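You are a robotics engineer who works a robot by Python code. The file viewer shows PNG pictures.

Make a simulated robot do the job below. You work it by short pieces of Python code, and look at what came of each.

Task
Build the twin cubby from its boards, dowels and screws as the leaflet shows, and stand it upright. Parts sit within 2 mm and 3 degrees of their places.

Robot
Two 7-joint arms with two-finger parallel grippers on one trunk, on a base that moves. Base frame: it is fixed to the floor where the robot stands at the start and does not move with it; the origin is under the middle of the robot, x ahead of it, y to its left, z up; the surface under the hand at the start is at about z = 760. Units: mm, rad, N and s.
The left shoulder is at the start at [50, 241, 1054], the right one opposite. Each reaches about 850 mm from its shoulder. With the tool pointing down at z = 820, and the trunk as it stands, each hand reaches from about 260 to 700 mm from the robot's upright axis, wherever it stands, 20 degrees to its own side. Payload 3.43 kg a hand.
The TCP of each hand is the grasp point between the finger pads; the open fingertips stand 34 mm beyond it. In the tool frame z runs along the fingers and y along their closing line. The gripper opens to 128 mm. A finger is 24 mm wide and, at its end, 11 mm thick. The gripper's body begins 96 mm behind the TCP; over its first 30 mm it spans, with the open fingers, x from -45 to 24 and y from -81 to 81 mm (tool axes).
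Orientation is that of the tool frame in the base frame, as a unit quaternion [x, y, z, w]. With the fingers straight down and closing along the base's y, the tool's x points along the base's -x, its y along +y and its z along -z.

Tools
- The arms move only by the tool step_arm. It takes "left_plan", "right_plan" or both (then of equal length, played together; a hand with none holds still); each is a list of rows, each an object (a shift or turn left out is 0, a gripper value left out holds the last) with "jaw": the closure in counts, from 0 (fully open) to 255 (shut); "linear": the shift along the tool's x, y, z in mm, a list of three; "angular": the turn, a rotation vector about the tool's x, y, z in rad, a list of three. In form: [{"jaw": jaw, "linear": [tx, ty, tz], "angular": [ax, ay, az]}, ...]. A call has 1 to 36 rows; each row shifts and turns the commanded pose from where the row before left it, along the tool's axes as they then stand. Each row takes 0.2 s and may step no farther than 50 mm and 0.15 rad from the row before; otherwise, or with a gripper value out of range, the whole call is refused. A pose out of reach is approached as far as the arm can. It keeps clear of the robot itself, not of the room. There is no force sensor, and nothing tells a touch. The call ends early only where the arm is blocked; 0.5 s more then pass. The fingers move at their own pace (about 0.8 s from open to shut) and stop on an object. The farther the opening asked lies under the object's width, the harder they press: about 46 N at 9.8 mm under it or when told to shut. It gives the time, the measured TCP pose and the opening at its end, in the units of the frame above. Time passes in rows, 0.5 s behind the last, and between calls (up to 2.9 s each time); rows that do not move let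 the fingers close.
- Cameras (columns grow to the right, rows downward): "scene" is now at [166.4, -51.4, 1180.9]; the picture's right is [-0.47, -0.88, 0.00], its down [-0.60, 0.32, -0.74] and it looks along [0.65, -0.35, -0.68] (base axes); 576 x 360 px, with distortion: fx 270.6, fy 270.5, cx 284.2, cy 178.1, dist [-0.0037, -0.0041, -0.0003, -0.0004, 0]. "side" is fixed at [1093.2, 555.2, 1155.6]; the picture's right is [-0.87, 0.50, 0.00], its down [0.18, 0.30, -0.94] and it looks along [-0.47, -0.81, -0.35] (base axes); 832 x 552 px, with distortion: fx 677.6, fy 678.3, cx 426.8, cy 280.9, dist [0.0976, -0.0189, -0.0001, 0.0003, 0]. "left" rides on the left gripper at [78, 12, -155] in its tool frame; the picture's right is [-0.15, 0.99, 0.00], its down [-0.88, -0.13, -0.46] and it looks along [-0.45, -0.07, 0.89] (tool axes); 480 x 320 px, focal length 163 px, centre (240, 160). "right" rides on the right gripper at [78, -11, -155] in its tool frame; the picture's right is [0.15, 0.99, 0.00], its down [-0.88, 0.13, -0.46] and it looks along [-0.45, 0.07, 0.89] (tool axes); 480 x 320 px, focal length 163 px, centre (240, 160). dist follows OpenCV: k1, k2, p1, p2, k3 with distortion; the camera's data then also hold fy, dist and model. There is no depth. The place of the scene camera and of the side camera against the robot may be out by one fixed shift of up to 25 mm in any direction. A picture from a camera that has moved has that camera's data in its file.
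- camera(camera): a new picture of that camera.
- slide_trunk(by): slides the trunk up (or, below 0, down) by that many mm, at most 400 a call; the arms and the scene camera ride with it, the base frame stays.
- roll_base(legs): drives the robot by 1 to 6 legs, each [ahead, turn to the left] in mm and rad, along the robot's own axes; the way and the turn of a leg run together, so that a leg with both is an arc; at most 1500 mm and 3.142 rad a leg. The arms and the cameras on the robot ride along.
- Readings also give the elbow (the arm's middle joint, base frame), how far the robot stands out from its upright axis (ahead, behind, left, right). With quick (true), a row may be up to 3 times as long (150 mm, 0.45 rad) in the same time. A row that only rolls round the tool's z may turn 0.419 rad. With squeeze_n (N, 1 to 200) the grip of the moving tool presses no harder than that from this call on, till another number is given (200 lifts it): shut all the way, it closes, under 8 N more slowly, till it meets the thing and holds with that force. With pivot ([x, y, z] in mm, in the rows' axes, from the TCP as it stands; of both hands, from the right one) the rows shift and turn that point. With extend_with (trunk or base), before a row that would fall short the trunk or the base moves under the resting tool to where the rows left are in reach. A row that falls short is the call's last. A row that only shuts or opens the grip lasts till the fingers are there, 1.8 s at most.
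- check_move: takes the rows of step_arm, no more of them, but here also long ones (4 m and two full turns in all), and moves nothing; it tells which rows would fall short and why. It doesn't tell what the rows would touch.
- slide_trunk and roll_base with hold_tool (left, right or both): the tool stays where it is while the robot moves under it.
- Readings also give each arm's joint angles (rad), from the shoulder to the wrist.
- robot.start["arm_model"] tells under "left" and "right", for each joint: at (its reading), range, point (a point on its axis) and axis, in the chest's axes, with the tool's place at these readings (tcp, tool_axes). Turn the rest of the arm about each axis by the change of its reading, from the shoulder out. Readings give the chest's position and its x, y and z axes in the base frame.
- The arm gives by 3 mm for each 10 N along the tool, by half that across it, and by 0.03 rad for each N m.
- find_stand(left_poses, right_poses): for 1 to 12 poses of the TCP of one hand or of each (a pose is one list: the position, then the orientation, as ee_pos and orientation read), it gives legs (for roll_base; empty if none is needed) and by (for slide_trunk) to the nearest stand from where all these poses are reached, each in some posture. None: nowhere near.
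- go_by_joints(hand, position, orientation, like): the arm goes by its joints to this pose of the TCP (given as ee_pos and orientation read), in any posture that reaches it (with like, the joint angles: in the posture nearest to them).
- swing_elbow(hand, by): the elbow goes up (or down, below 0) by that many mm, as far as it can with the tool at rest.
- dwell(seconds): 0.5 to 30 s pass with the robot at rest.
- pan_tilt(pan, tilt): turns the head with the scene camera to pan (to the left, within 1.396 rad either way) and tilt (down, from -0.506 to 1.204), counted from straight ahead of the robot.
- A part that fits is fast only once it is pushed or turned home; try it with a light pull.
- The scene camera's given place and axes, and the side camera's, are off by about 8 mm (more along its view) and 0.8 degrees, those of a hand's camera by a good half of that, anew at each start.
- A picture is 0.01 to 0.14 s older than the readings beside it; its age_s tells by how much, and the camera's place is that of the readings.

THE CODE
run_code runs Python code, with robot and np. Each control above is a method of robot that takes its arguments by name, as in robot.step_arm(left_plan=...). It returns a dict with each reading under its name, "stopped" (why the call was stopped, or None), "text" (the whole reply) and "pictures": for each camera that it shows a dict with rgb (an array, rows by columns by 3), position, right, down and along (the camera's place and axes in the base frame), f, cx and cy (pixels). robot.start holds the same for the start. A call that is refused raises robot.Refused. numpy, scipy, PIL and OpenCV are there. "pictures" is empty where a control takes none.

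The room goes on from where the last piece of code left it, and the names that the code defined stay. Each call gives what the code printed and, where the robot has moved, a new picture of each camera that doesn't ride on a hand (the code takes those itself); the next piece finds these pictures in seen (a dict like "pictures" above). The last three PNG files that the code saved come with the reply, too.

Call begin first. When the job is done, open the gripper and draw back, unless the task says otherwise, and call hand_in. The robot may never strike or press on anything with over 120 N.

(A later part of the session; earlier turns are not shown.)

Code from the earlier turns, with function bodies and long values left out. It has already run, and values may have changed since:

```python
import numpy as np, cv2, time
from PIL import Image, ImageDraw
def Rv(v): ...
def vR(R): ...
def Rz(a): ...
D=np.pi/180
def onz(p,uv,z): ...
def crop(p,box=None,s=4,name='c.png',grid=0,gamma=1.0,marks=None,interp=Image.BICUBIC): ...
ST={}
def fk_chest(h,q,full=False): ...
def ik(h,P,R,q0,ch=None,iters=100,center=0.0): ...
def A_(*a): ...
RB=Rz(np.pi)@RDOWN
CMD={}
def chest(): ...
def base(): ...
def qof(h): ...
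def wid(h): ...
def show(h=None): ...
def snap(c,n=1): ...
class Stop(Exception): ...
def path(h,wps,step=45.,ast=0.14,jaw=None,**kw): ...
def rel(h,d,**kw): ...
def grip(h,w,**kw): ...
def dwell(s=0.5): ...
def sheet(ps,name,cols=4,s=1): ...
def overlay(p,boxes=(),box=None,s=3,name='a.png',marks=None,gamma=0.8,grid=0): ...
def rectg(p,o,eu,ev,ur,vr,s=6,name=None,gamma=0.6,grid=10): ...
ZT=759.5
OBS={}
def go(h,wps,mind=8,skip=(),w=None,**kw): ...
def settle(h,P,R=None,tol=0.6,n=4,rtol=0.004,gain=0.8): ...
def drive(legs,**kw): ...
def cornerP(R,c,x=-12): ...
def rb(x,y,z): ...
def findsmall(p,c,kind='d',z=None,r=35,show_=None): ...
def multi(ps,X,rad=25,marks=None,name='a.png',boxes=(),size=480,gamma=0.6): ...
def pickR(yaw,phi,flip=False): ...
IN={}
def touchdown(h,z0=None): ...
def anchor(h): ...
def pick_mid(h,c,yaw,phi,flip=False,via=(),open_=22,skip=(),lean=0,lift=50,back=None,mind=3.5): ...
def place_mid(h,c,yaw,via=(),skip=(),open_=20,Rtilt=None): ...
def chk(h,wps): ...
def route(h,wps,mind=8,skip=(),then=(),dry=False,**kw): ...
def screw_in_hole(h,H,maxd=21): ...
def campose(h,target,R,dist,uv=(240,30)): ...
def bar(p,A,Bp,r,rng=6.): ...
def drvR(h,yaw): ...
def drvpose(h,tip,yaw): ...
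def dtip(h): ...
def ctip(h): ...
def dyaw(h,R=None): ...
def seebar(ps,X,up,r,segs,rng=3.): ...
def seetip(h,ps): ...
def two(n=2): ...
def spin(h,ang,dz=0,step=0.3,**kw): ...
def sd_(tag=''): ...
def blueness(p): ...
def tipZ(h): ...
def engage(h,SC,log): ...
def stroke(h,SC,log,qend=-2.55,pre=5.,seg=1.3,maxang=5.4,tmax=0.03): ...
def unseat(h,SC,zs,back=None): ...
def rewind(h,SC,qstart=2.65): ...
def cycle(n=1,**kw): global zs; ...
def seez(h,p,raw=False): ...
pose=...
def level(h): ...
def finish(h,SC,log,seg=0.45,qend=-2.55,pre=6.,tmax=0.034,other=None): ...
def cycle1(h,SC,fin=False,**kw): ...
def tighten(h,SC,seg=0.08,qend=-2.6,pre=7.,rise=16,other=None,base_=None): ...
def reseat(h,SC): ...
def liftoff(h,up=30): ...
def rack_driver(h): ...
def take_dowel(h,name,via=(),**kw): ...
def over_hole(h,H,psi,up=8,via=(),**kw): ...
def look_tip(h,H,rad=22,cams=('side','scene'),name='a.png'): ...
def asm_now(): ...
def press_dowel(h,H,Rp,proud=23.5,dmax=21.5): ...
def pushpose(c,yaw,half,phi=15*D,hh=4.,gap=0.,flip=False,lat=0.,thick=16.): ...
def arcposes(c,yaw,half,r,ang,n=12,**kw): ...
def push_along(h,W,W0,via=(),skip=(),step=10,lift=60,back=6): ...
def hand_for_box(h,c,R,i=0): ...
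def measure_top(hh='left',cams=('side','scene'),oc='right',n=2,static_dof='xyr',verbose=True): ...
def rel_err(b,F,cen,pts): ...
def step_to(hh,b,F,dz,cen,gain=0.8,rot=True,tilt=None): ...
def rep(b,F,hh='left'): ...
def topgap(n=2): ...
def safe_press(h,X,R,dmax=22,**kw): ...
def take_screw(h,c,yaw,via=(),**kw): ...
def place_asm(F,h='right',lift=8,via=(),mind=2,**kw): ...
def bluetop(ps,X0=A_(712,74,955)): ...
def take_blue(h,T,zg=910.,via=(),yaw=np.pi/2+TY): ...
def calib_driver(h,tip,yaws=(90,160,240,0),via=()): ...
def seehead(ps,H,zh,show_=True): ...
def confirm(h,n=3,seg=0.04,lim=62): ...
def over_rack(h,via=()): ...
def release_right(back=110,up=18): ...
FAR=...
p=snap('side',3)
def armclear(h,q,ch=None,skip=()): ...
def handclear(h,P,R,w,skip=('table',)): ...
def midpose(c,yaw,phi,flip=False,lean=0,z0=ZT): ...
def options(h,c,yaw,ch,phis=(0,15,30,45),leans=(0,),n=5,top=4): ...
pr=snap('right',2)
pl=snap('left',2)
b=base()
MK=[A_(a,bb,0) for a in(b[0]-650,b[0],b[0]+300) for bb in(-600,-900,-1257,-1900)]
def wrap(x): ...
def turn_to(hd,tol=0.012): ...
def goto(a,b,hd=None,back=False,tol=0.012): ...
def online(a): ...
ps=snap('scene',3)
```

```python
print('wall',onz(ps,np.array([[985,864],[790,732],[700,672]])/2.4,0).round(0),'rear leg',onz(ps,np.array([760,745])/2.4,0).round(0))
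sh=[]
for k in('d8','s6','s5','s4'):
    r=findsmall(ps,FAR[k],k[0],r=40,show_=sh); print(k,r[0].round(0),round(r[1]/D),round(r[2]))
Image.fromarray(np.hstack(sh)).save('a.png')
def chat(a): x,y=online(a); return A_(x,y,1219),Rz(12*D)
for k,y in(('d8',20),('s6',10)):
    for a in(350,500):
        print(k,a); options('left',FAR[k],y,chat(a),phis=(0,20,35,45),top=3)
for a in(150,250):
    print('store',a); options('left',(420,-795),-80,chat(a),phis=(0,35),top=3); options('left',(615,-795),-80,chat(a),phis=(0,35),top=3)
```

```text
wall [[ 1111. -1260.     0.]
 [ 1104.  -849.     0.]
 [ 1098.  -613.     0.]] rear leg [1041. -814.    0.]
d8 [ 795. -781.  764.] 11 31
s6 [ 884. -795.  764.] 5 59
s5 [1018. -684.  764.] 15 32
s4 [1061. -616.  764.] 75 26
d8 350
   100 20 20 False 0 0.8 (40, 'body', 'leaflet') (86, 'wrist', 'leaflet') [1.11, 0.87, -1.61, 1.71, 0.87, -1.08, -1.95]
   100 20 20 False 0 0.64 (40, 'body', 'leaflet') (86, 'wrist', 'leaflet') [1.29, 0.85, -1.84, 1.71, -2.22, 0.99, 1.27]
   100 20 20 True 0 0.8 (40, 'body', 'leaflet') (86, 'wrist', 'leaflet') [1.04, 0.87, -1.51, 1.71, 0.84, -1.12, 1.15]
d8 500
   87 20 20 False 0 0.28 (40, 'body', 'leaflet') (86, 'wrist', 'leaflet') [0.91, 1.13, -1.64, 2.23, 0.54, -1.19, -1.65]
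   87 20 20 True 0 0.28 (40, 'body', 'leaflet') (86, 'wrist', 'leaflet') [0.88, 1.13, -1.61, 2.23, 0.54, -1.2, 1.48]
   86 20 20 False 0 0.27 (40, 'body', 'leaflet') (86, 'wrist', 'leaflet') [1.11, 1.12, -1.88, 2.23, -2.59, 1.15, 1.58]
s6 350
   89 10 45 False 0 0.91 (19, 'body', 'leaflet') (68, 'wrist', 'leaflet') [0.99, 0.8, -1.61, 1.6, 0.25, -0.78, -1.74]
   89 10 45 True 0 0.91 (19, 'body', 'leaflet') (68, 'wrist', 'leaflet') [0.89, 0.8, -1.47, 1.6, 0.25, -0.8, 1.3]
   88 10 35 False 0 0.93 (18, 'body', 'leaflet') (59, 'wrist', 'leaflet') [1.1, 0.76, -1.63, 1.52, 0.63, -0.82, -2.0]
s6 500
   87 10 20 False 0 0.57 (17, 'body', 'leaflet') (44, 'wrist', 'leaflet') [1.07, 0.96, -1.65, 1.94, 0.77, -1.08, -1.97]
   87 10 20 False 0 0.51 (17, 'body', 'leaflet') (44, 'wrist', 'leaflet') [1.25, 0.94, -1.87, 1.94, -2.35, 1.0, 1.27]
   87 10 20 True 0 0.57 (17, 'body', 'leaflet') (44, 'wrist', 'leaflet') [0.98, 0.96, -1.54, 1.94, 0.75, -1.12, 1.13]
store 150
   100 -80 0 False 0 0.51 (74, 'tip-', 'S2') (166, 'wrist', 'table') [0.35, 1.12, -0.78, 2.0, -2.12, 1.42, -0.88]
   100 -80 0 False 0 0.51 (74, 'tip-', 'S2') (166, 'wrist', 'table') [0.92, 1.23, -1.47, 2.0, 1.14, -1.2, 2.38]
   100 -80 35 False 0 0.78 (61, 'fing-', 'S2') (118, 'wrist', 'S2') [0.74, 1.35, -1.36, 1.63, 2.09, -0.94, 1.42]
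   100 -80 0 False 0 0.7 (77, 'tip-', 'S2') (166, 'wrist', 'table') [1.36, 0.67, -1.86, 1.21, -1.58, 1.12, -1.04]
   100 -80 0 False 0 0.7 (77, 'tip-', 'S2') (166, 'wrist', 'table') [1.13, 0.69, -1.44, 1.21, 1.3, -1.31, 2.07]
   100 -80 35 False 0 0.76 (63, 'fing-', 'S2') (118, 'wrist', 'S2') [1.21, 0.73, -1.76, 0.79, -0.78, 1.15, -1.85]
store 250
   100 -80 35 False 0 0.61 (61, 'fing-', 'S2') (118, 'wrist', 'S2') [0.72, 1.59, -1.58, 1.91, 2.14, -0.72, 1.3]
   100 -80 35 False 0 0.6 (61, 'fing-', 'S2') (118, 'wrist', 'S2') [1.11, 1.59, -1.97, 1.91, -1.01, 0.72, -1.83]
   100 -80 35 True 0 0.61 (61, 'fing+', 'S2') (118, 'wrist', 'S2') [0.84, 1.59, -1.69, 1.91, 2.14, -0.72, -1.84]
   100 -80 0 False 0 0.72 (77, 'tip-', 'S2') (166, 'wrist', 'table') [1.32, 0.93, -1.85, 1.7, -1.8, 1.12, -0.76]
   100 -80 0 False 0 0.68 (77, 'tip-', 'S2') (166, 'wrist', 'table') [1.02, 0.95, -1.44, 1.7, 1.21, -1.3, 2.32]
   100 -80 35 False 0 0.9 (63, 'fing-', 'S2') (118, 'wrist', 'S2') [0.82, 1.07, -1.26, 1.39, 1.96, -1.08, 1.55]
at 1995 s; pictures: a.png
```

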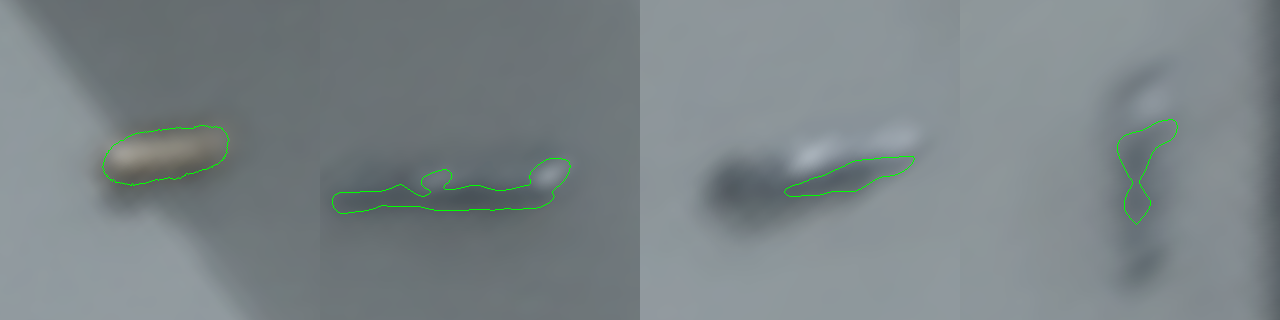

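```python
def along_line(a):
    B=base(); x,y=online(a); L=A_(x-B[0],y-B[1])@A_(np.cos(B[2]),np.sin(B[2]))
    r=drive([[L,0]])
    if r['stopped']: raise Stop(r['stopped'])
def simq(h,wps,skip=()):
    p0,R0=CMD[h]; q=qof(h); best=(999,)
    for P,R in wps:
        R=R0 if R is None else R; v=vR(R0.T@R); n=max(1,int(max(np.linalg.norm(P-p0)/40,np.linalg.norm(v)/0.2)))
        for i in range(1,n+1):
            q,e,m,el=ik(h,p0+(P-p0)*i/n,R0@Rv(v*i/n),q,iters=25); c=armclear(h,q,skip=skip)
            if c[0]<best[0]: best=c
        p0,R0=P,R
    return best
def route2(h,wps,then=(),mind=8,armd=18,**kw):
    w=route(h,wps,then=then,mind=mind,dry=True)
    if w is None: route(h,wps,then=then,mind=mind)
    c=simq(h,w+list(then))
    if c[0]<armd: raise Stop('arm near %s'%(c,))
    path(h,w,**kw); anchor(h); print('arm',c,'now',armclear(h,qof(h)),'q',qof(h).round(2))
def look_at(h,c,R,dist=220,uv=(240,70),via=(),then=(),w=50):
    if abs(wid(h)-w)>5: grip(h,w)
    P=campose(h,A_(c[0],c[1],ZT+4),R,dist,uv=uv); anchor(h); route2(h,list(via)+[(P,R)],then=then); return snap(h,3)
def view_small(p,c,name='a.png',r=40,s=7):
    return rectg(p,A_(c[0],c[1],ZT+4),(1,0,0),(0,1,0),(-r,r),(-r,r),s=s,gamma=0.7,grid=10,name=name)
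h='left'
along_line(335); anchor(h)
p=look_at(h,(835,-785),pickR(8*D,25*D),dist=235,uv=(240,75),via=[(A_(520,-790,1000),None)],w=60)
print(findsmall(p,FAR['d8'],'d'))
Image.fromarray(np.hstack([view_small(p,FAR[k],None) for k in('d8','s6')])).save('a.png')
```

```text
base [  332.65 -1155.37     0.21] 
Traceback (most recent call last):
  File "code170", line 27, in <module>
    p=look_at(h,(835,-785),pickR(8*D,25*D),dist=235,uv=(240,75),via=[(A_(520,-790,1000),None)],w=60)
  File "code170", line 22, in look_at
    P=campose(h,A_(c[0],c[1],ZT+4),R,dist,uv=uv); anchor(h); route2(h,list(via)+[(P,R)],then=then); return snap(h,3)
                                                             ~~~~~~^^^^^^^^^^^^^^^^^^^^^^^^^^^^^^^
  File "code170", line 16, in route2
    if w is None: route(h,wps,then=then,mind=mind)
                  ~~~~~^^^^^^^^^^^^^^^^^^^^^^^^^^^
Stop: [('left hand would fall short: row 5, 6 (row 5: joint 4 at its end (1 is at the shoulder); short by 42.0 mm and 0.0 rad; another posture of the arm reaches the last pose; wi', {}), ('left hand would fall short: row 2, 3 (row 2: joint 4 at its end (1 is at the shoulder); short by 81.0 mm and 0.0 rad; another posture of the arm reaches the last pose; wi', {})]
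at 1996 s; pictures: scene, side
```

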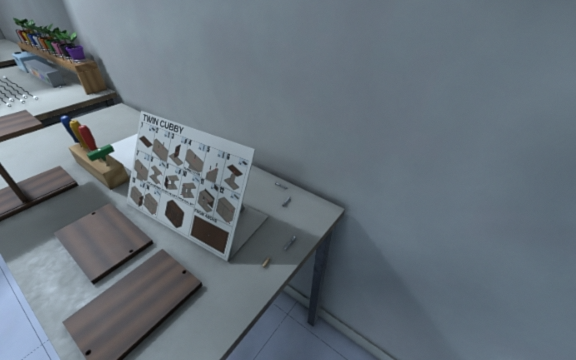

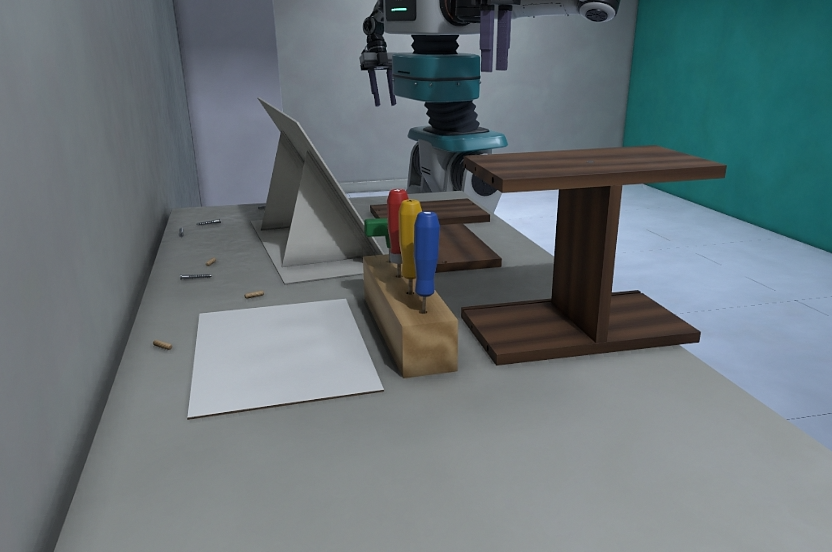

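```python
p=look_at(h,(835,-785),pickR(8*D,25*D),dist=235,uv=(240,75),via=[(A_(540,-650,1030),Rz(70*D)@RB),(A_(640,-760,960),pickR(20*D,15*D))],w=60)
print(findsmall(p,FAR['d8'],'d'))
Image.fromarray(np.hstack([view_small(p,FAR[k],None) for k in('d8','s6')])).save('a.png')
```

```text
arm (137, 'wrist', 'leaflet') now (136, 'wrist', 'leaflet') q [ 0.93  1.09 -1.49  1.96  0.7  -0.98 -2.09]
(array([ 790.07, -781.65,  763.5 ]), np.float64(0.1623422864101034), np.float64(30.919063666314294), np.float64(9.293745103706513))
at 2001 s; pictures: scene, side, a.png
```

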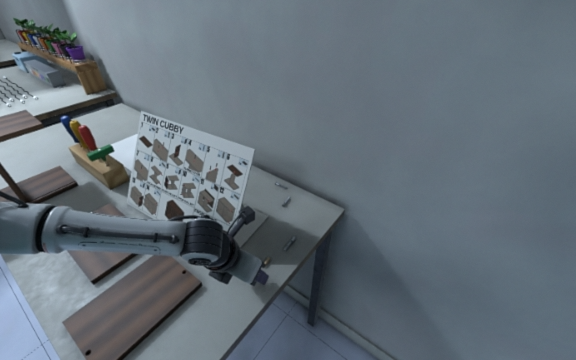

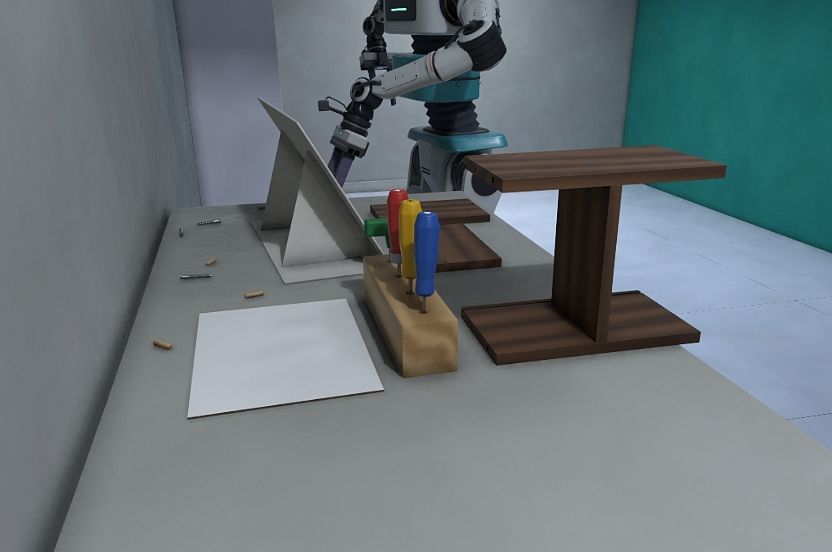

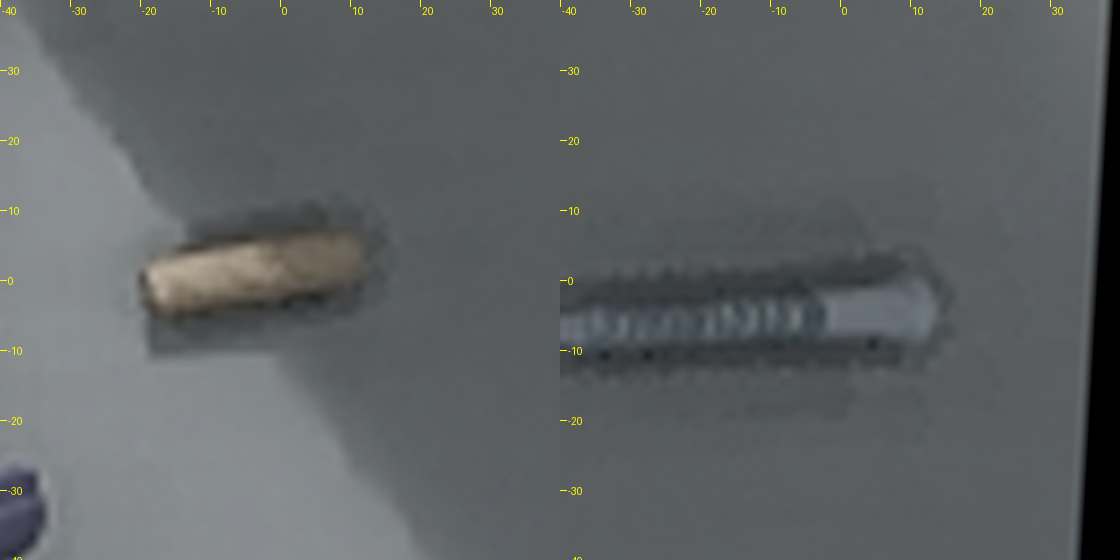

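```python
def fetch(h,c,yaw,phi,flip=False,lean=0,via=(),lift=60):
    P,R=midpose(c,yaw,phi,flip,lean); grip(h,22); anchor(h)
    route2(h,list(via)+[(P+[0,0,55],R)],then=[(P,R)],mind=6)
    w=pick_mid(h,A_(c[0],c[1],ZT+4),yaw,phi,flip=flip,lean=lean,lift=lift); anchor(h)
    if not 3<w<9.5: raise Stop('bad pick %s'%w)
    print(armclear(h,qof(h))); return w
def put(h,name,c,yaw,via=(),L=30):
    cT,dT,R0,yaw0=IN[h]; R=Rz(yaw-yaw0)@R0; P=A_(c[0],c[1],ZT+4)-R@cT; anchor(h)
    route2(h,list(via)+[(P+[0,0,55],R)],then=[(P,R)],mind=6)
    if wid(h)<3: raise Stop('lost it')
    place_mid(h,A_(c[0],c[1],ZT+4),yaw); anchor(h)
    OBS[name]=(A_(c[0],c[1],ZT+4),Rz(yaw),A_(L/2,5,4))
fetch(h,(790.1,-781.7),9.3*D,20*D)
put(h,'d8',(615,-795),-80*D,via=[(A_(660,-770,880),None)])
p=snap(h,2); view_small(p,(615,-795)); show(h)
```

```text
arm (82, 'wrist', 'leaflet') now (107, 'wrist', 'leaflet') q [ 1.1   0.95 -1.42  1.78  0.99 -1.16 -2.27]
picked 6.2 6.2
(106, 'wrist', 'leaflet')
arm (141, 'wrist', 'leaflet') now (189, 'wrist', 'leaflet') q [ 0.86  1.37 -1.28  2.02  1.58 -1.08  2.09]
left p [ 615.3 -793.   845.6] x [ 0.16 -0.93  0.34] z [ 0.06 -0.33 -0.94] w 20.0 q [ 0.83  1.36 -1.26  2.01  1.57 -1.08  2.09] elb [ 341. -601. 1163.] dev [0. 0. 0.] [0. 0. 0.]mrad
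at 2025 s; pictures: scene, side, a.png
```

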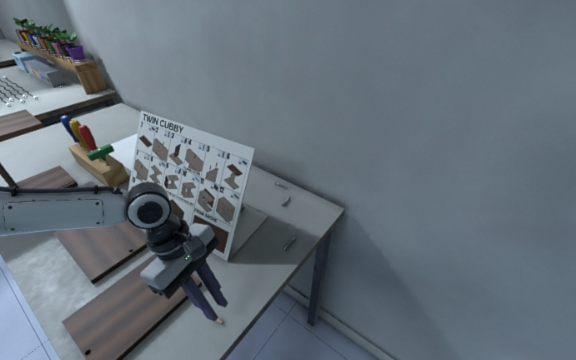

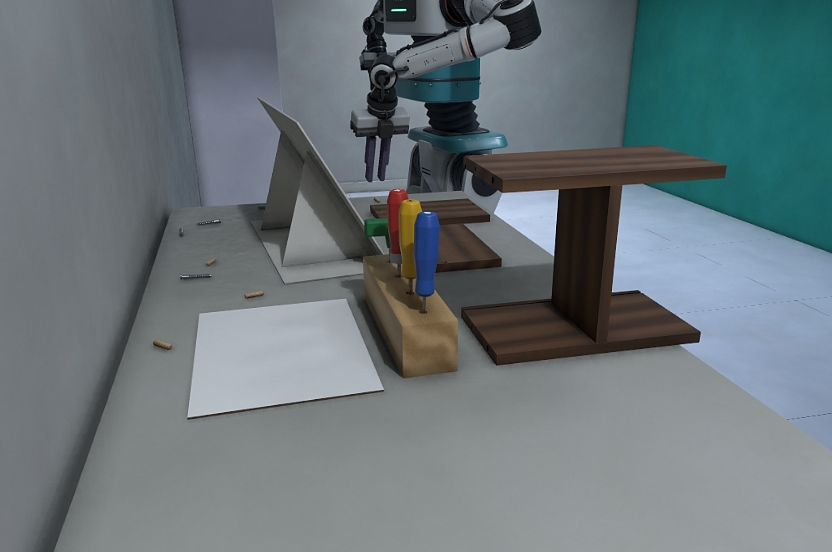

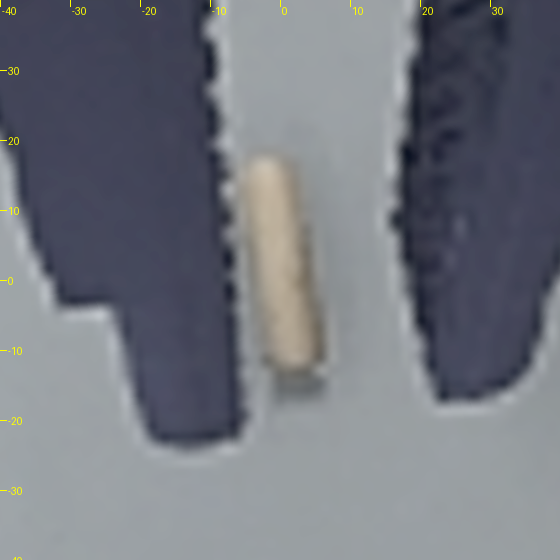

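```python
fetch(h,(878,-792.6),3*D,20*D,via=[(A_(680,-780,880),None)])
go(h,[(A_(760,-790,880),None)]); along_line(150); anchor(h)
put(h,'s6',(531,-795),100*D,L=50)
p=snap(h,2); view_small(p,(531,-795)); show(h)
```

```text
arm (44, 'wrist', 'leaflet') now (60, 'wrist', 'leaflet') q [ 0.6   0.05 -0.02  1.38  0.11 -1.63  3.02]
picked 5.8 5.8
(58, 'wrist', 'leaflet')
base [  155.85 -1191.93     0.21] 
arm (153, 'upper', 'table') now (210, 'wrist', 'table') q [ 0.79  0.73 -0.98  1.74  0.77 -1.9  -0.85]
left p [ 533.4 -793.7  846.8] x [-0.16  0.93  0.34] z [-0.06  0.34 -0.94] w 20.1 q [ 0.79  0.73 -0.99  1.73  0.76 -1.89 -0.86] elb [ 292. -719. 1054.] dev [0. 0. 0.] [0. 0. 0.]mrad
at 2054 s; pictures: scene, side, a.png
```

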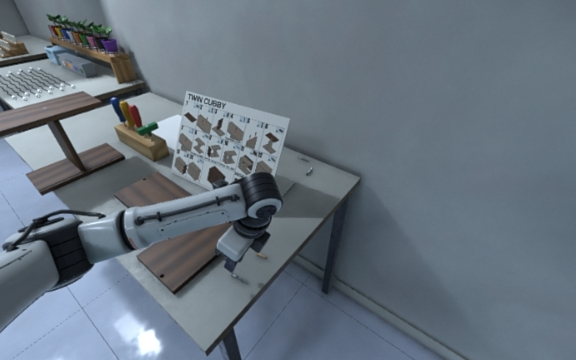

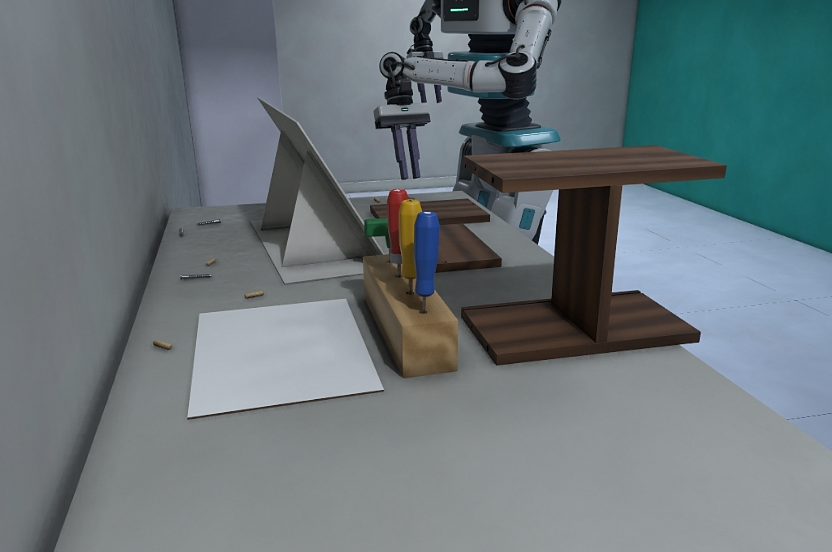

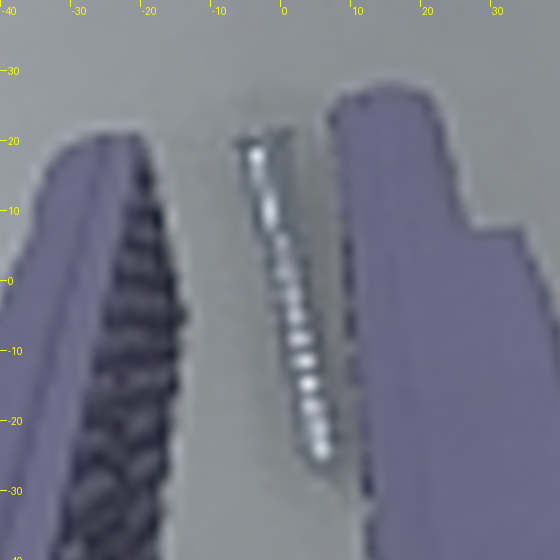

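```python
def carry(h,yaw=None,via=()):
    R=CMD[h][1] if yaw is None else Rz(yaw)@RB
    route2(h,list(via)+[(rb(230,470,1085),R)],mind=12)
anchor(h); carry(h,170*D,via=[(CMD[h][0]+[-40,60,120],None)])
along_line(720); anchor(h); print(ST['stands out'],armclear(h,qof(h)),armclear('right',qof('right')),handclear('right',*pose('right'),50,skip=()))
robot.pan_tilt(pan=0.9,tilt=0.8); dwell()
P,R=midpose(FAR['s5'],195*D,10*D); grip(h,46)
route2(h,[(A_(990,-660,1085),R),(P+[0,0,230],R),(P+[0,0,70],R)],then=[(P,R)],mind=12)
p=snap(h,3); Image.fromarray(np.hstack([view_small(p,FAR[k],None) for k in('s5','s4')])).save('a.png'); crop(p,s=2,name='b.png')
```

```text
arm (240, 'wrist', 's6') now (456, 'wrist', 'S2') q [ 1.14  2.07 -0.9   2.22  1.91 -1.66 -0.15]
base [  727.32 -1064.45     0.21] 
[280.0, 280.0, 584.0, 632.0] (189, 'wrist', 'leaflet') (241, 'wrist', 'wall') (223, 'body', 'wall')
arm (21, 'fore', 'leaflet') now (29, 'wrist', 'wall') q [ 1.18  1.16 -1.49  1.94  1.45 -1.49  0.83]
at 2067 s; pictures: scene, side, a.png, b.png
```

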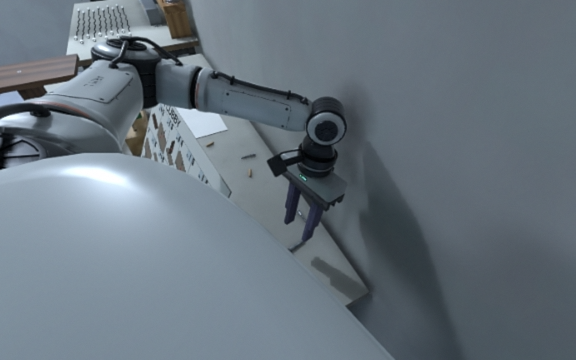

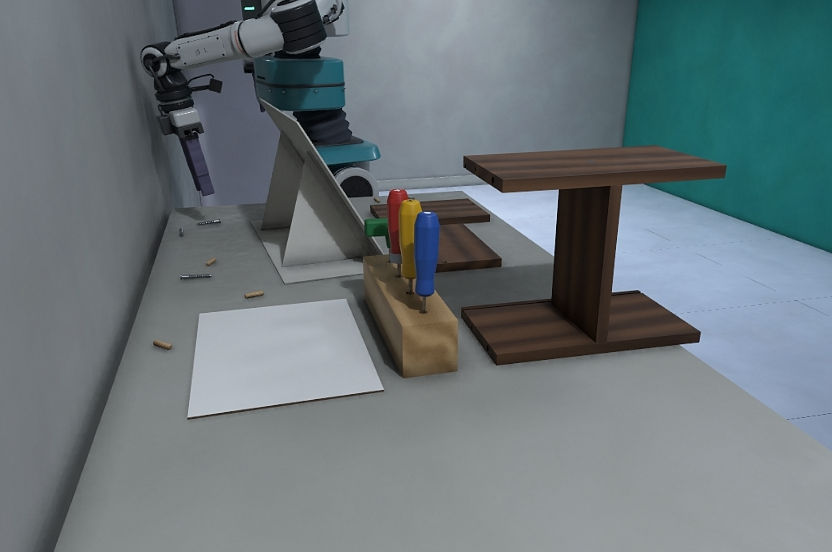

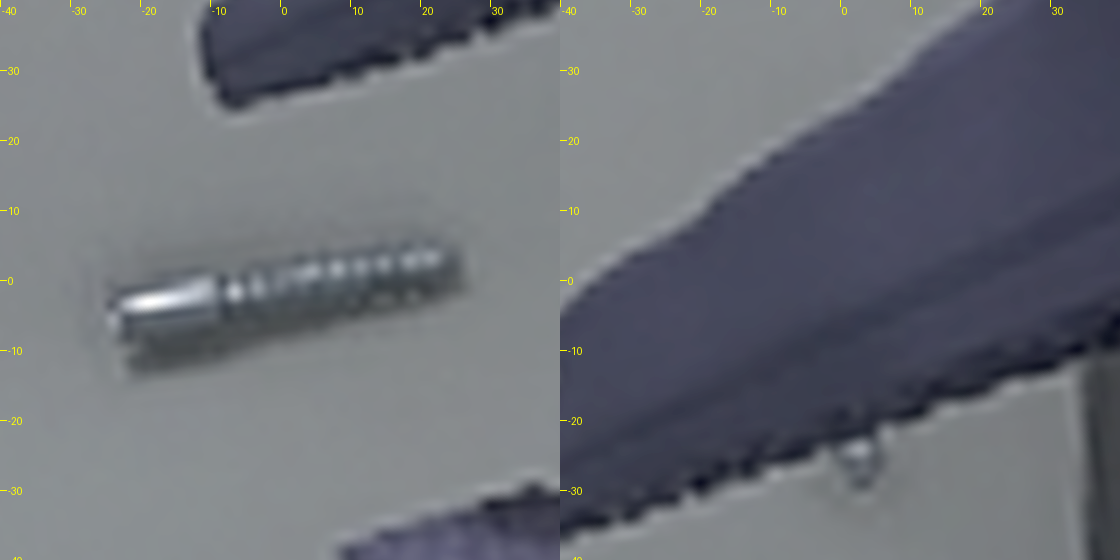

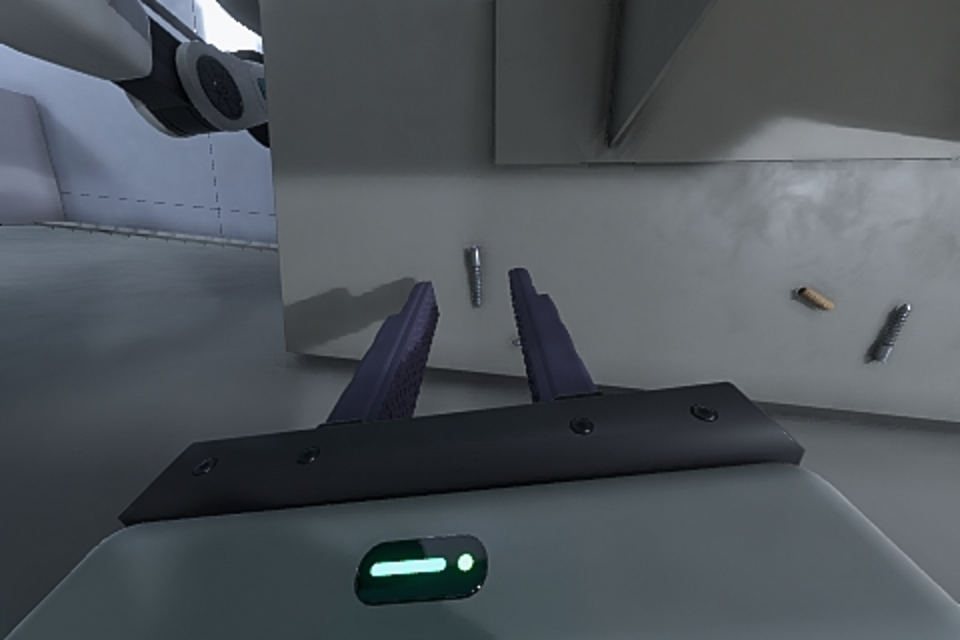

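```python
print('table back',onz(p,np.array([[287,351],[400,367],[850,402],[950,418]])/2,ZT).round(0))
print('wall foot',onz(p,np.array([[270,244],[150,232],[64,222]])/2,0).round(0))
print('base plate',onz(p,np.array([[496,164],[950,159],[496,5]])/2,ZT+2).round(0))
ps=snap('scene',3); sd=snap('side',2)
print('scene: table back',onz(ps,[(372,293),(330,243),(235,130)],ZT).round(0))
print('side: table back',onz(sd,[(168,210),(120,337),(55,550)],ZT).round(0))
crop(p,(0,90,160,200),s=6,name='a.png',gamma=0.7,grid=10)
print(show('left'))
c,Rc=chest(); _,_,ax,pt=fk_chest(h,qof(h),True); pt=c+pt@Rc.T; print(pt[5],ax[5]@Rc.T)
overlay(sd,[],box=(120,20,300,240),s=4,marks=[pt[5],pt[5]+[40,0,0],pt[5]+[50,0,0],pt[5]+[70,0,0]],name='b.png')
```

```text
table back [[1096. -845.  760.]
 [1098. -741.  760.]
 [1080. -330.  760.]
 [1084. -235.  760.]]
wall foot [[ 1112. -1352.     0.]
 [ 1120. -1731.     0.]
 [ 1122. -2002.     0.]]
base plate [[ 920. -676.  762.]
 [ 880. -350.  762.]
 [ 824. -688.  762.]]
scene: table back [[1109. -849.  760.]
 [1093. -708.  760.]
 [1031. -172.  760.]]
side: table back [[1101. -826.  760.]
 [1096. -109.  760.]
 [1078.  314.  760.]]
left p [1010.3 -679.8  865.2] x [-0.95 -0.26  0.18] z [-0.17 -0.05 -0.98] w 46.1 q [ 1.18  1.16 -1.49  1.94  1.45 -1.49  0.83] elb [ 793. -529. 1162.] dev [0. 0. 0.] [0. 0. 0.]mrad
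None
[1049.59 -668.68 1096.09] [-0.52 -0.84  0.13]
at 2067 s; pictures: a.png, b.png
```

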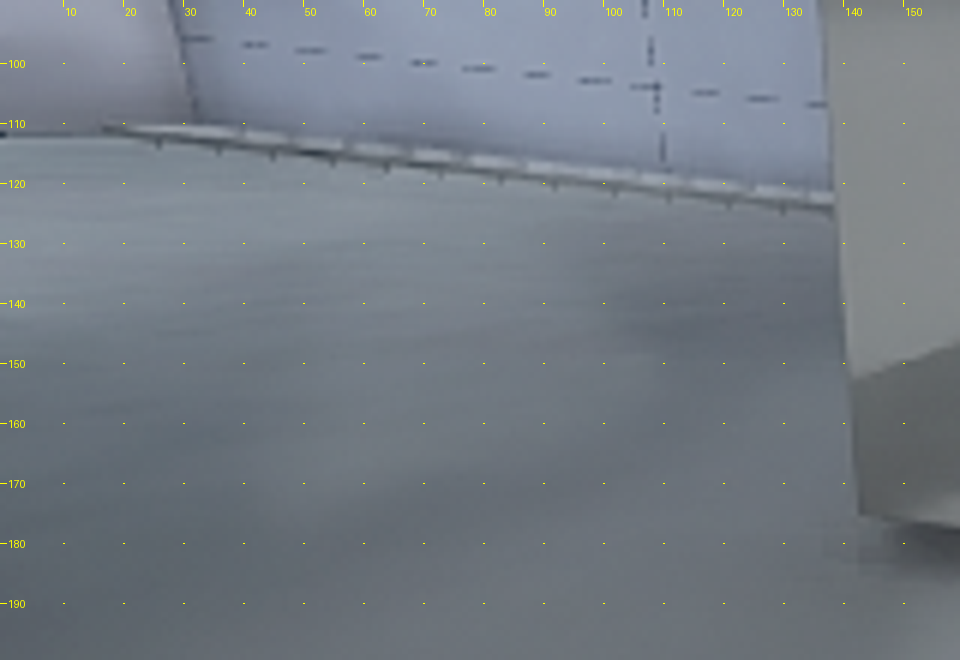

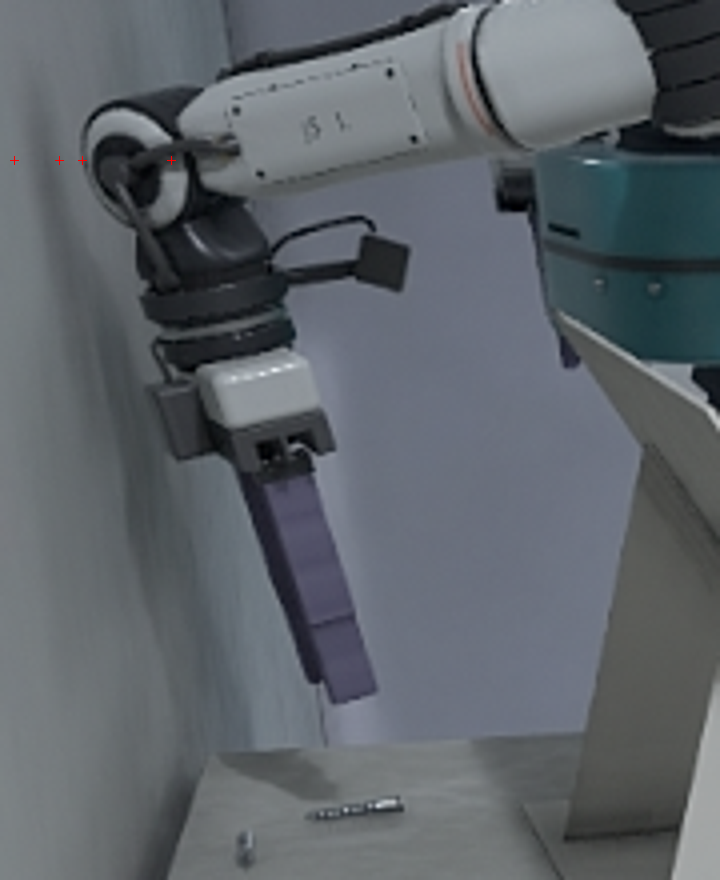

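```python
OBS['wall']=(A_(1157,0,1000),OBS['wall'][1],OBS['wall'][2])
def fetch(h,c,yaw,phi,flip=False,lean=0,via=(),lift=60,armd=8):
    P,R=midpose(c,yaw,phi,flip,lean); grip(h,22); anchor(h)
    route2(h,list(via)+[(P+[0,0,55],R)],then=[(P,R)],mind=6,armd=armd)
    w=pick_mid(h,A_(c[0],c[1],ZT+4),yaw,phi,flip=flip,lean=lean,lift=lift); anchor(h)
    if not 3<w<9.5: raise Stop('bad pick %s'%w)
    print(armclear(h,qof(h))); return w
fetch(h,(1004,-681.4),187.5*D,8*D)
P,R=CMD[h]
route2(h,[(A_(P[0]-8,P[1]+15,1085),R),(rb(230,470,1085),R)],mind=10,armd=8)
along_line(150); anchor(h); print(wid(h))
put(h,'s5',(489,-795),100*D,L=50,via=[(A_(430,-720,1000),None)])
p=snap(h,2); view_small(p,(489,-795)); show(h)
```

```text
arm (24, 'wrist', 'wall') now (24, 'wrist', 'wall') q [ 1.15  1.16 -1.51  1.96  1.38 -1.44  0.73]
picked 5.6 5.6
(24, 'wrist', 'wall')
arm (24, 'wrist', 'wall') now (173, 'wrist', 'wall') q [ 1.51  1.82 -1.14  2.13  1.83 -2.01  0.28]
base [  128.43 -1199.32     0.19] 
5.6
arm (159, 'wrist', 's6') now (213, 'wrist', 's6') q [ 1.19  0.97 -1.5   1.82  1.21 -1.48 -0.72]
left p [ 486.8 -800.5  844.8] x [-0.17  0.97  0.14] z [-0.02  0.14 -0.99] w 19.9 q [ 1.16  0.99 -1.49  1.82  1.19 -1.47 -0.73] elb [ 249. -672. 1146.] dev [0. 0. 0.] [0. 0. 0.]mrad
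at 2092 s; pictures: scene, side, a.png
```

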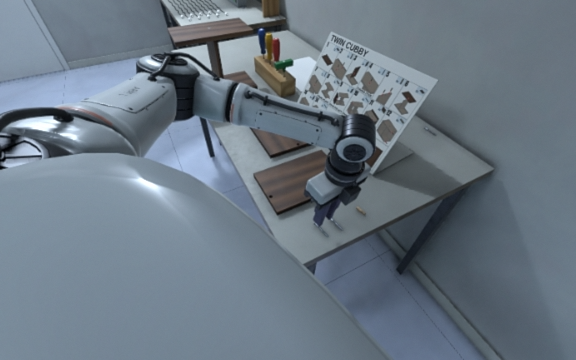

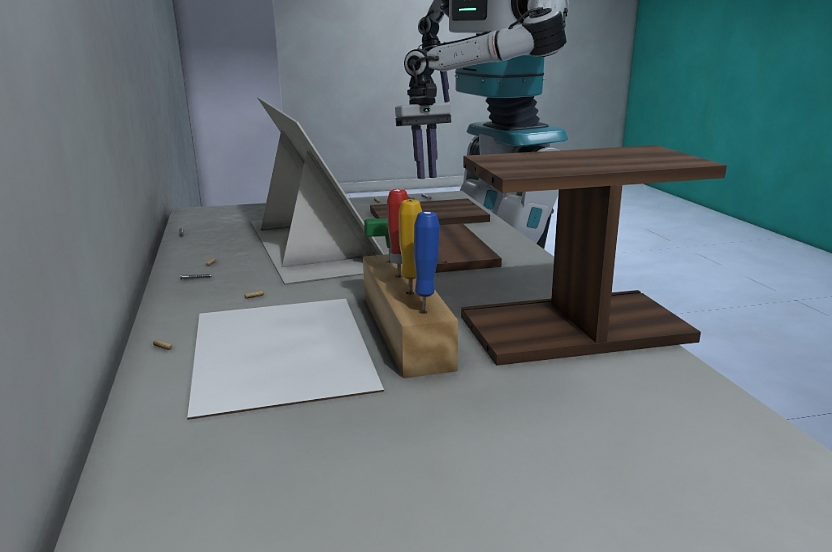

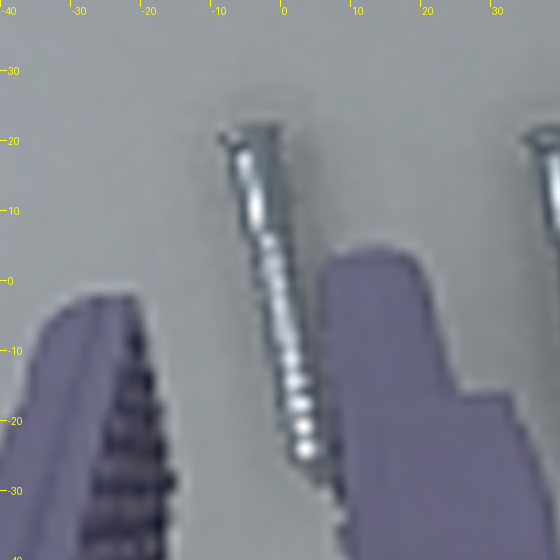

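```python
anchor(h); carry(h,180*D,via=[(CMD[h][0]+[-40,60,120],None)])
along_line(720); anchor(h)
R=pickR(4*D,10*D,flip=True); P,_=midpose(FAR['s4'],4*D,10*D,True); grip(h,76)
route2(h,[(A_(1020,-620,1085),R),(P+[0,0,230],R),(P+[0,0,70],R)],then=[(P,R)],mind=12,armd=12)
p=snap(h,3); view_small(p,FAR['s4'],s=9); crop(p,s=2,name='b.png')
```

```text
arm (247, 'wrist', 's5') now (463, 'wrist', 'S2') q [ 1.49  1.95 -1.12  2.21  1.83 -1.85  0.1 ]
base [  732.03 -1074.65     0.21] 
arm (18, 'fore', 'leaflet') now (46, 'wrist', 'wall') q [ 1.06  1.37 -1.41  1.97  1.25 -1.14  0.52]
at 2103 s; pictures: scene, side, a.png, b.png
```

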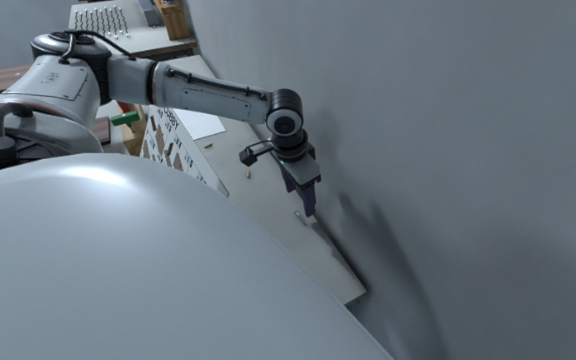

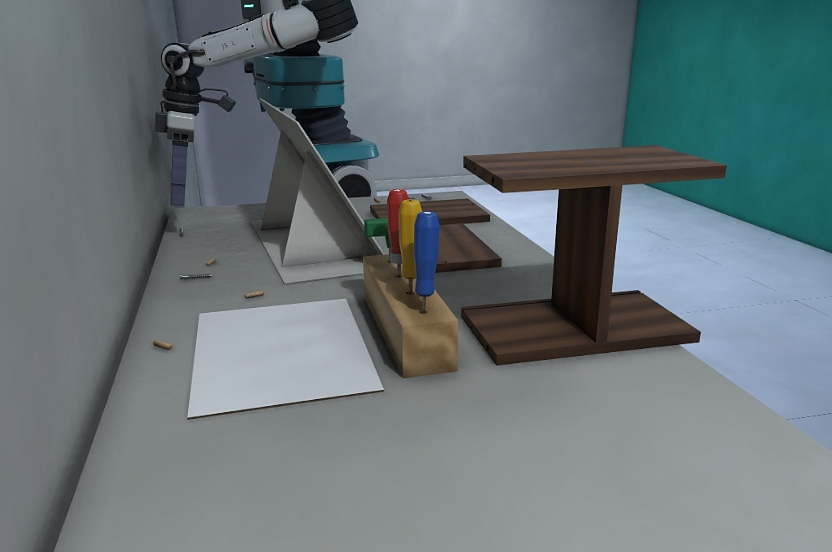

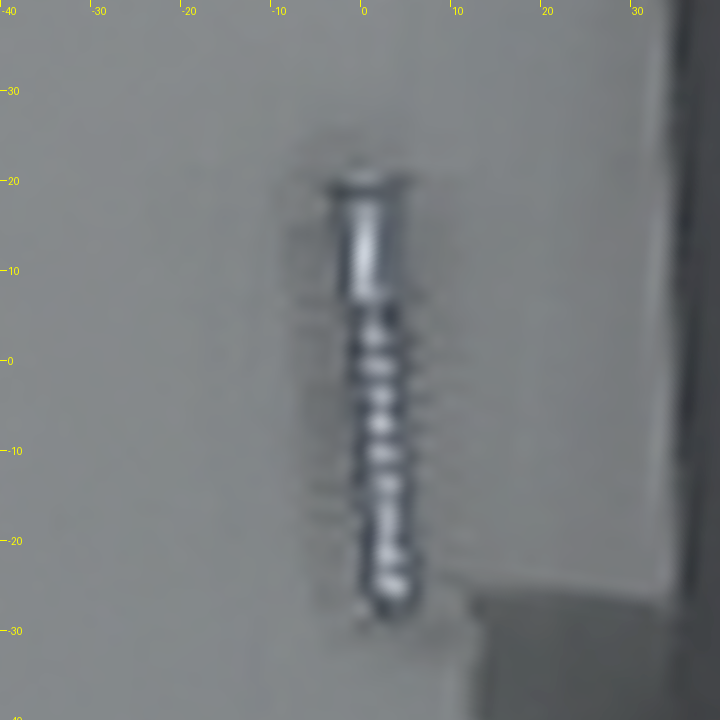

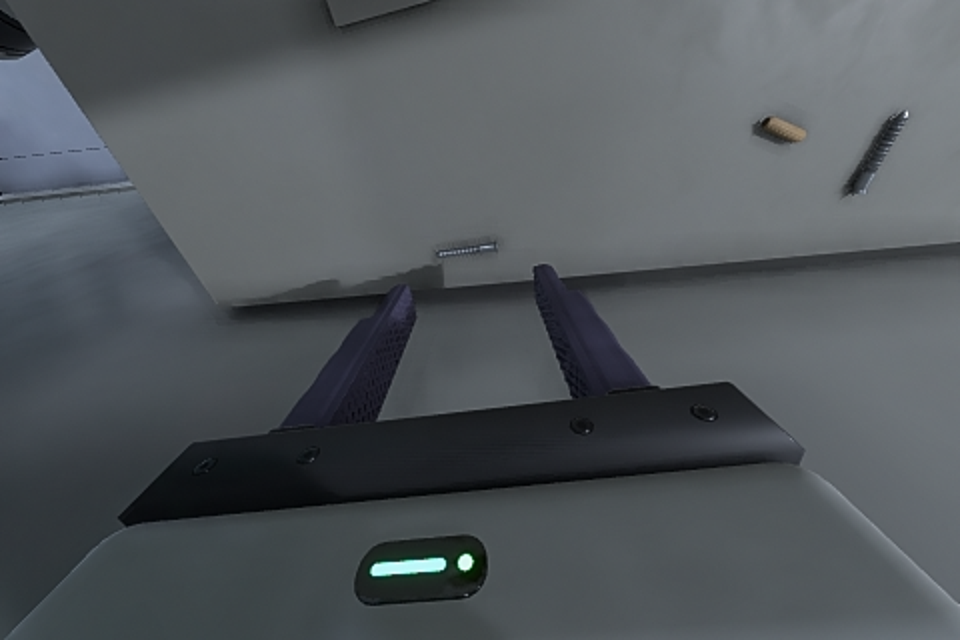

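```python
c=A_(1058.1,-618.2,ZT+4); yw=3*D; R=pickR(yw,9*D,True); d=A_(np.cos(yw),np.sin(yw),0)
P=cornerP(R,A_(c[0],c[1],ZT+0.7)-d*8,12); grip(h,64); anchor(h)
go(h,[(P+[0,0,40],R),(P+[0,0,12],R)],mind=6); settle(h,P+[0,0,12],R,tol=0.8,n=4); touchdown(h); print((pose(h)[0]-P).round(1))
w=grip(h,43); Pk,Rk=pose(h); cT=Rk.T@(c-Pk); cT[1]=0; IN[h]=(cT,None,R,-87*D)
rel(h,(0,0,30),step=10); anchor(h); print(w,wid(h),armclear(h,qof(h)))
p=snap(h,2); sd=snap('side',2); t=pose(h)[0]+pose(h)[1]@cT; multi([p,sd],t,45,marks=[t],size=500)
```

```text
[ 0.2 -0.  -0.2]
49.2 49.2 (36, 'wrist', 'wall')
at 2110 s; pictures: scene, side, a.png
```

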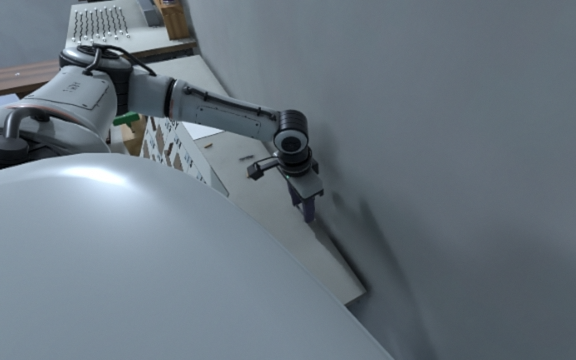

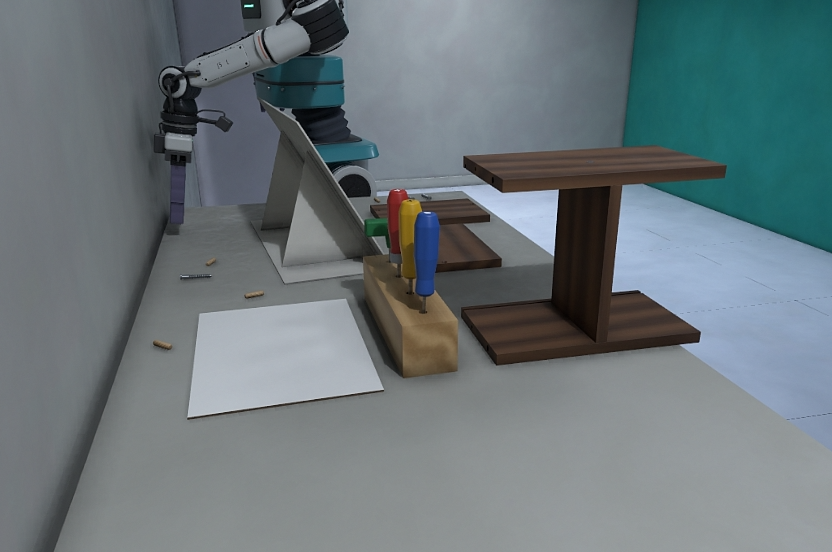

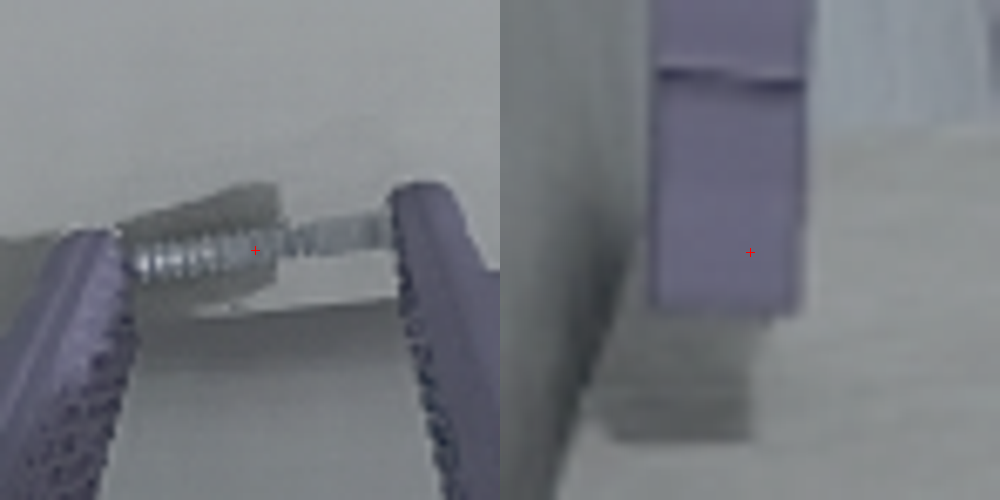

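```python
P,R=CMD[h]
route2(h,[(A_(P[0]-12,P[1],900),R),(A_(P[0]-25,P[1],1085),R),(rb(330,470,1085),R)],mind=10,armd=8,step=30)
along_line(170); anchor(h); print(wid(h))
cT,_,R0,y0=IN[h]; R=Rz(-80*D-y0)@R0; c=A_(447,-795,ZT+4); P=c-R@cT
route2(h,[(A_(450,-720,1000),None),(P+[0,0,55],R)],then=[(P,R)],mind=6,step=30)
go(h,[(P+[0,0,10],R)],mind=3); settle(h,P+[0,0,10],R,tol=1.5,n=2); touchdown(h); grip(h,53); grip(h,62); rel(h,(0,0,55),step=15); IN.pop(h); anchor(h)
OBS['s4']=(c,Rz(-80*D),A_(25,5,4))
p=snap(h,2); view_small(p,(468,-795),r=55,s=5)
```

```text
arm (48, 'wrist', 'wall') now (132, 'wrist', 'wall') q [ 1.35  1.73 -1.03  2.05  1.72 -1.69  0.19]
base [  162.25 -1192.47     0.21] 
49.2
arm (165, 'wrist', 'table') now (221, 'wrist', 's5') q [ 0.92  1.35 -1.35  2.2   1.08 -1.22  0.88]
at 2128 s; pictures: scene, side, a.png
```

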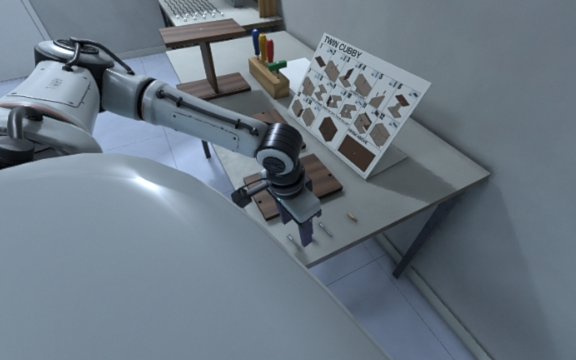

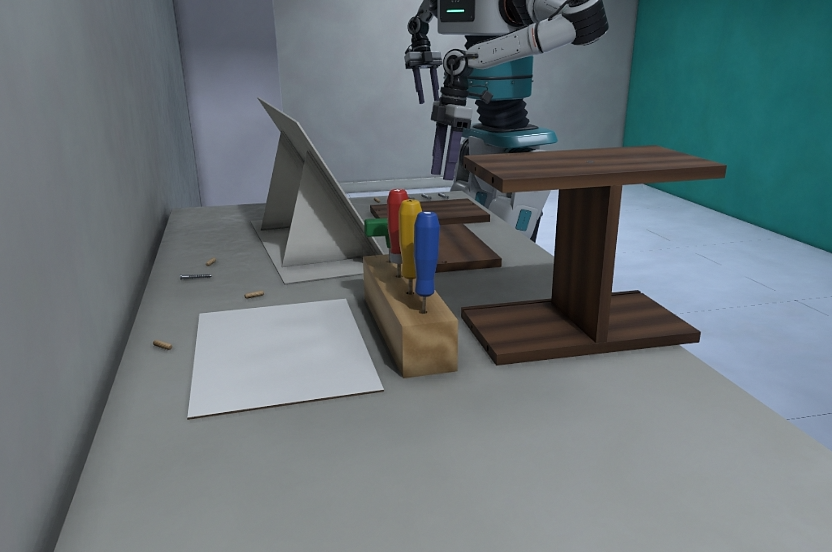

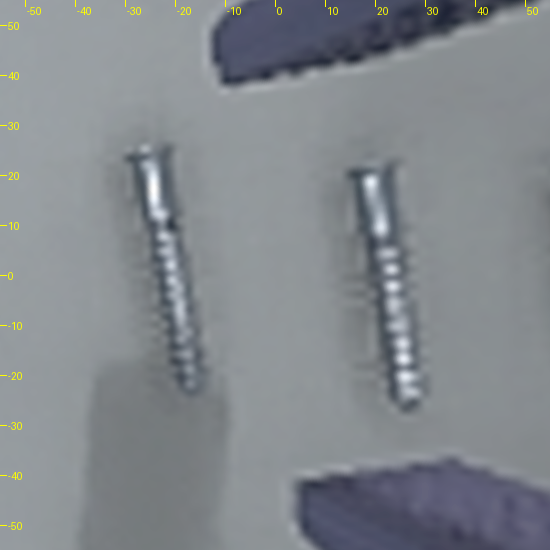

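```python
anchor(h); carry(h,200*D,via=[(CMD[h][0]+[-20,70,120],None)])
along_line(770); anchor(h); print(handclear('right',*pose('right'),50,skip=()),armclear('right',qof('right')))
FAR['d7']=(990,-403); P,R=midpose(FAR['d7'],242*D,5*D); grip(h,46)
route2(h,[(A_(1000,-470,1085),R),(P+[8,0,230],R),(P+[0,0,150],R)],mind=12,armd=12)
print(simq(h,[(P,R)]),chk(h,[(P,R)]))
```

```text
arm (247, 'wrist', 'S2') now (454, 'wrist', 'S2') q [ 1.3   2.03 -0.99  2.23  1.88 -1.76  0.41]
base [  787.48 -1051.15     0.21] 
(152, 'body', 'wall') (173, 'wrist', 'wall')
arm (53, 'wrist', 'wall') now (62, 'wrist', 'wall') q [ 0.91  1.62 -1.06  1.47  1.67 -1.49  0.72]
(33, 'fore', 'leaflet') every row is in reach
at 2138 s; pictures: scene, side
```

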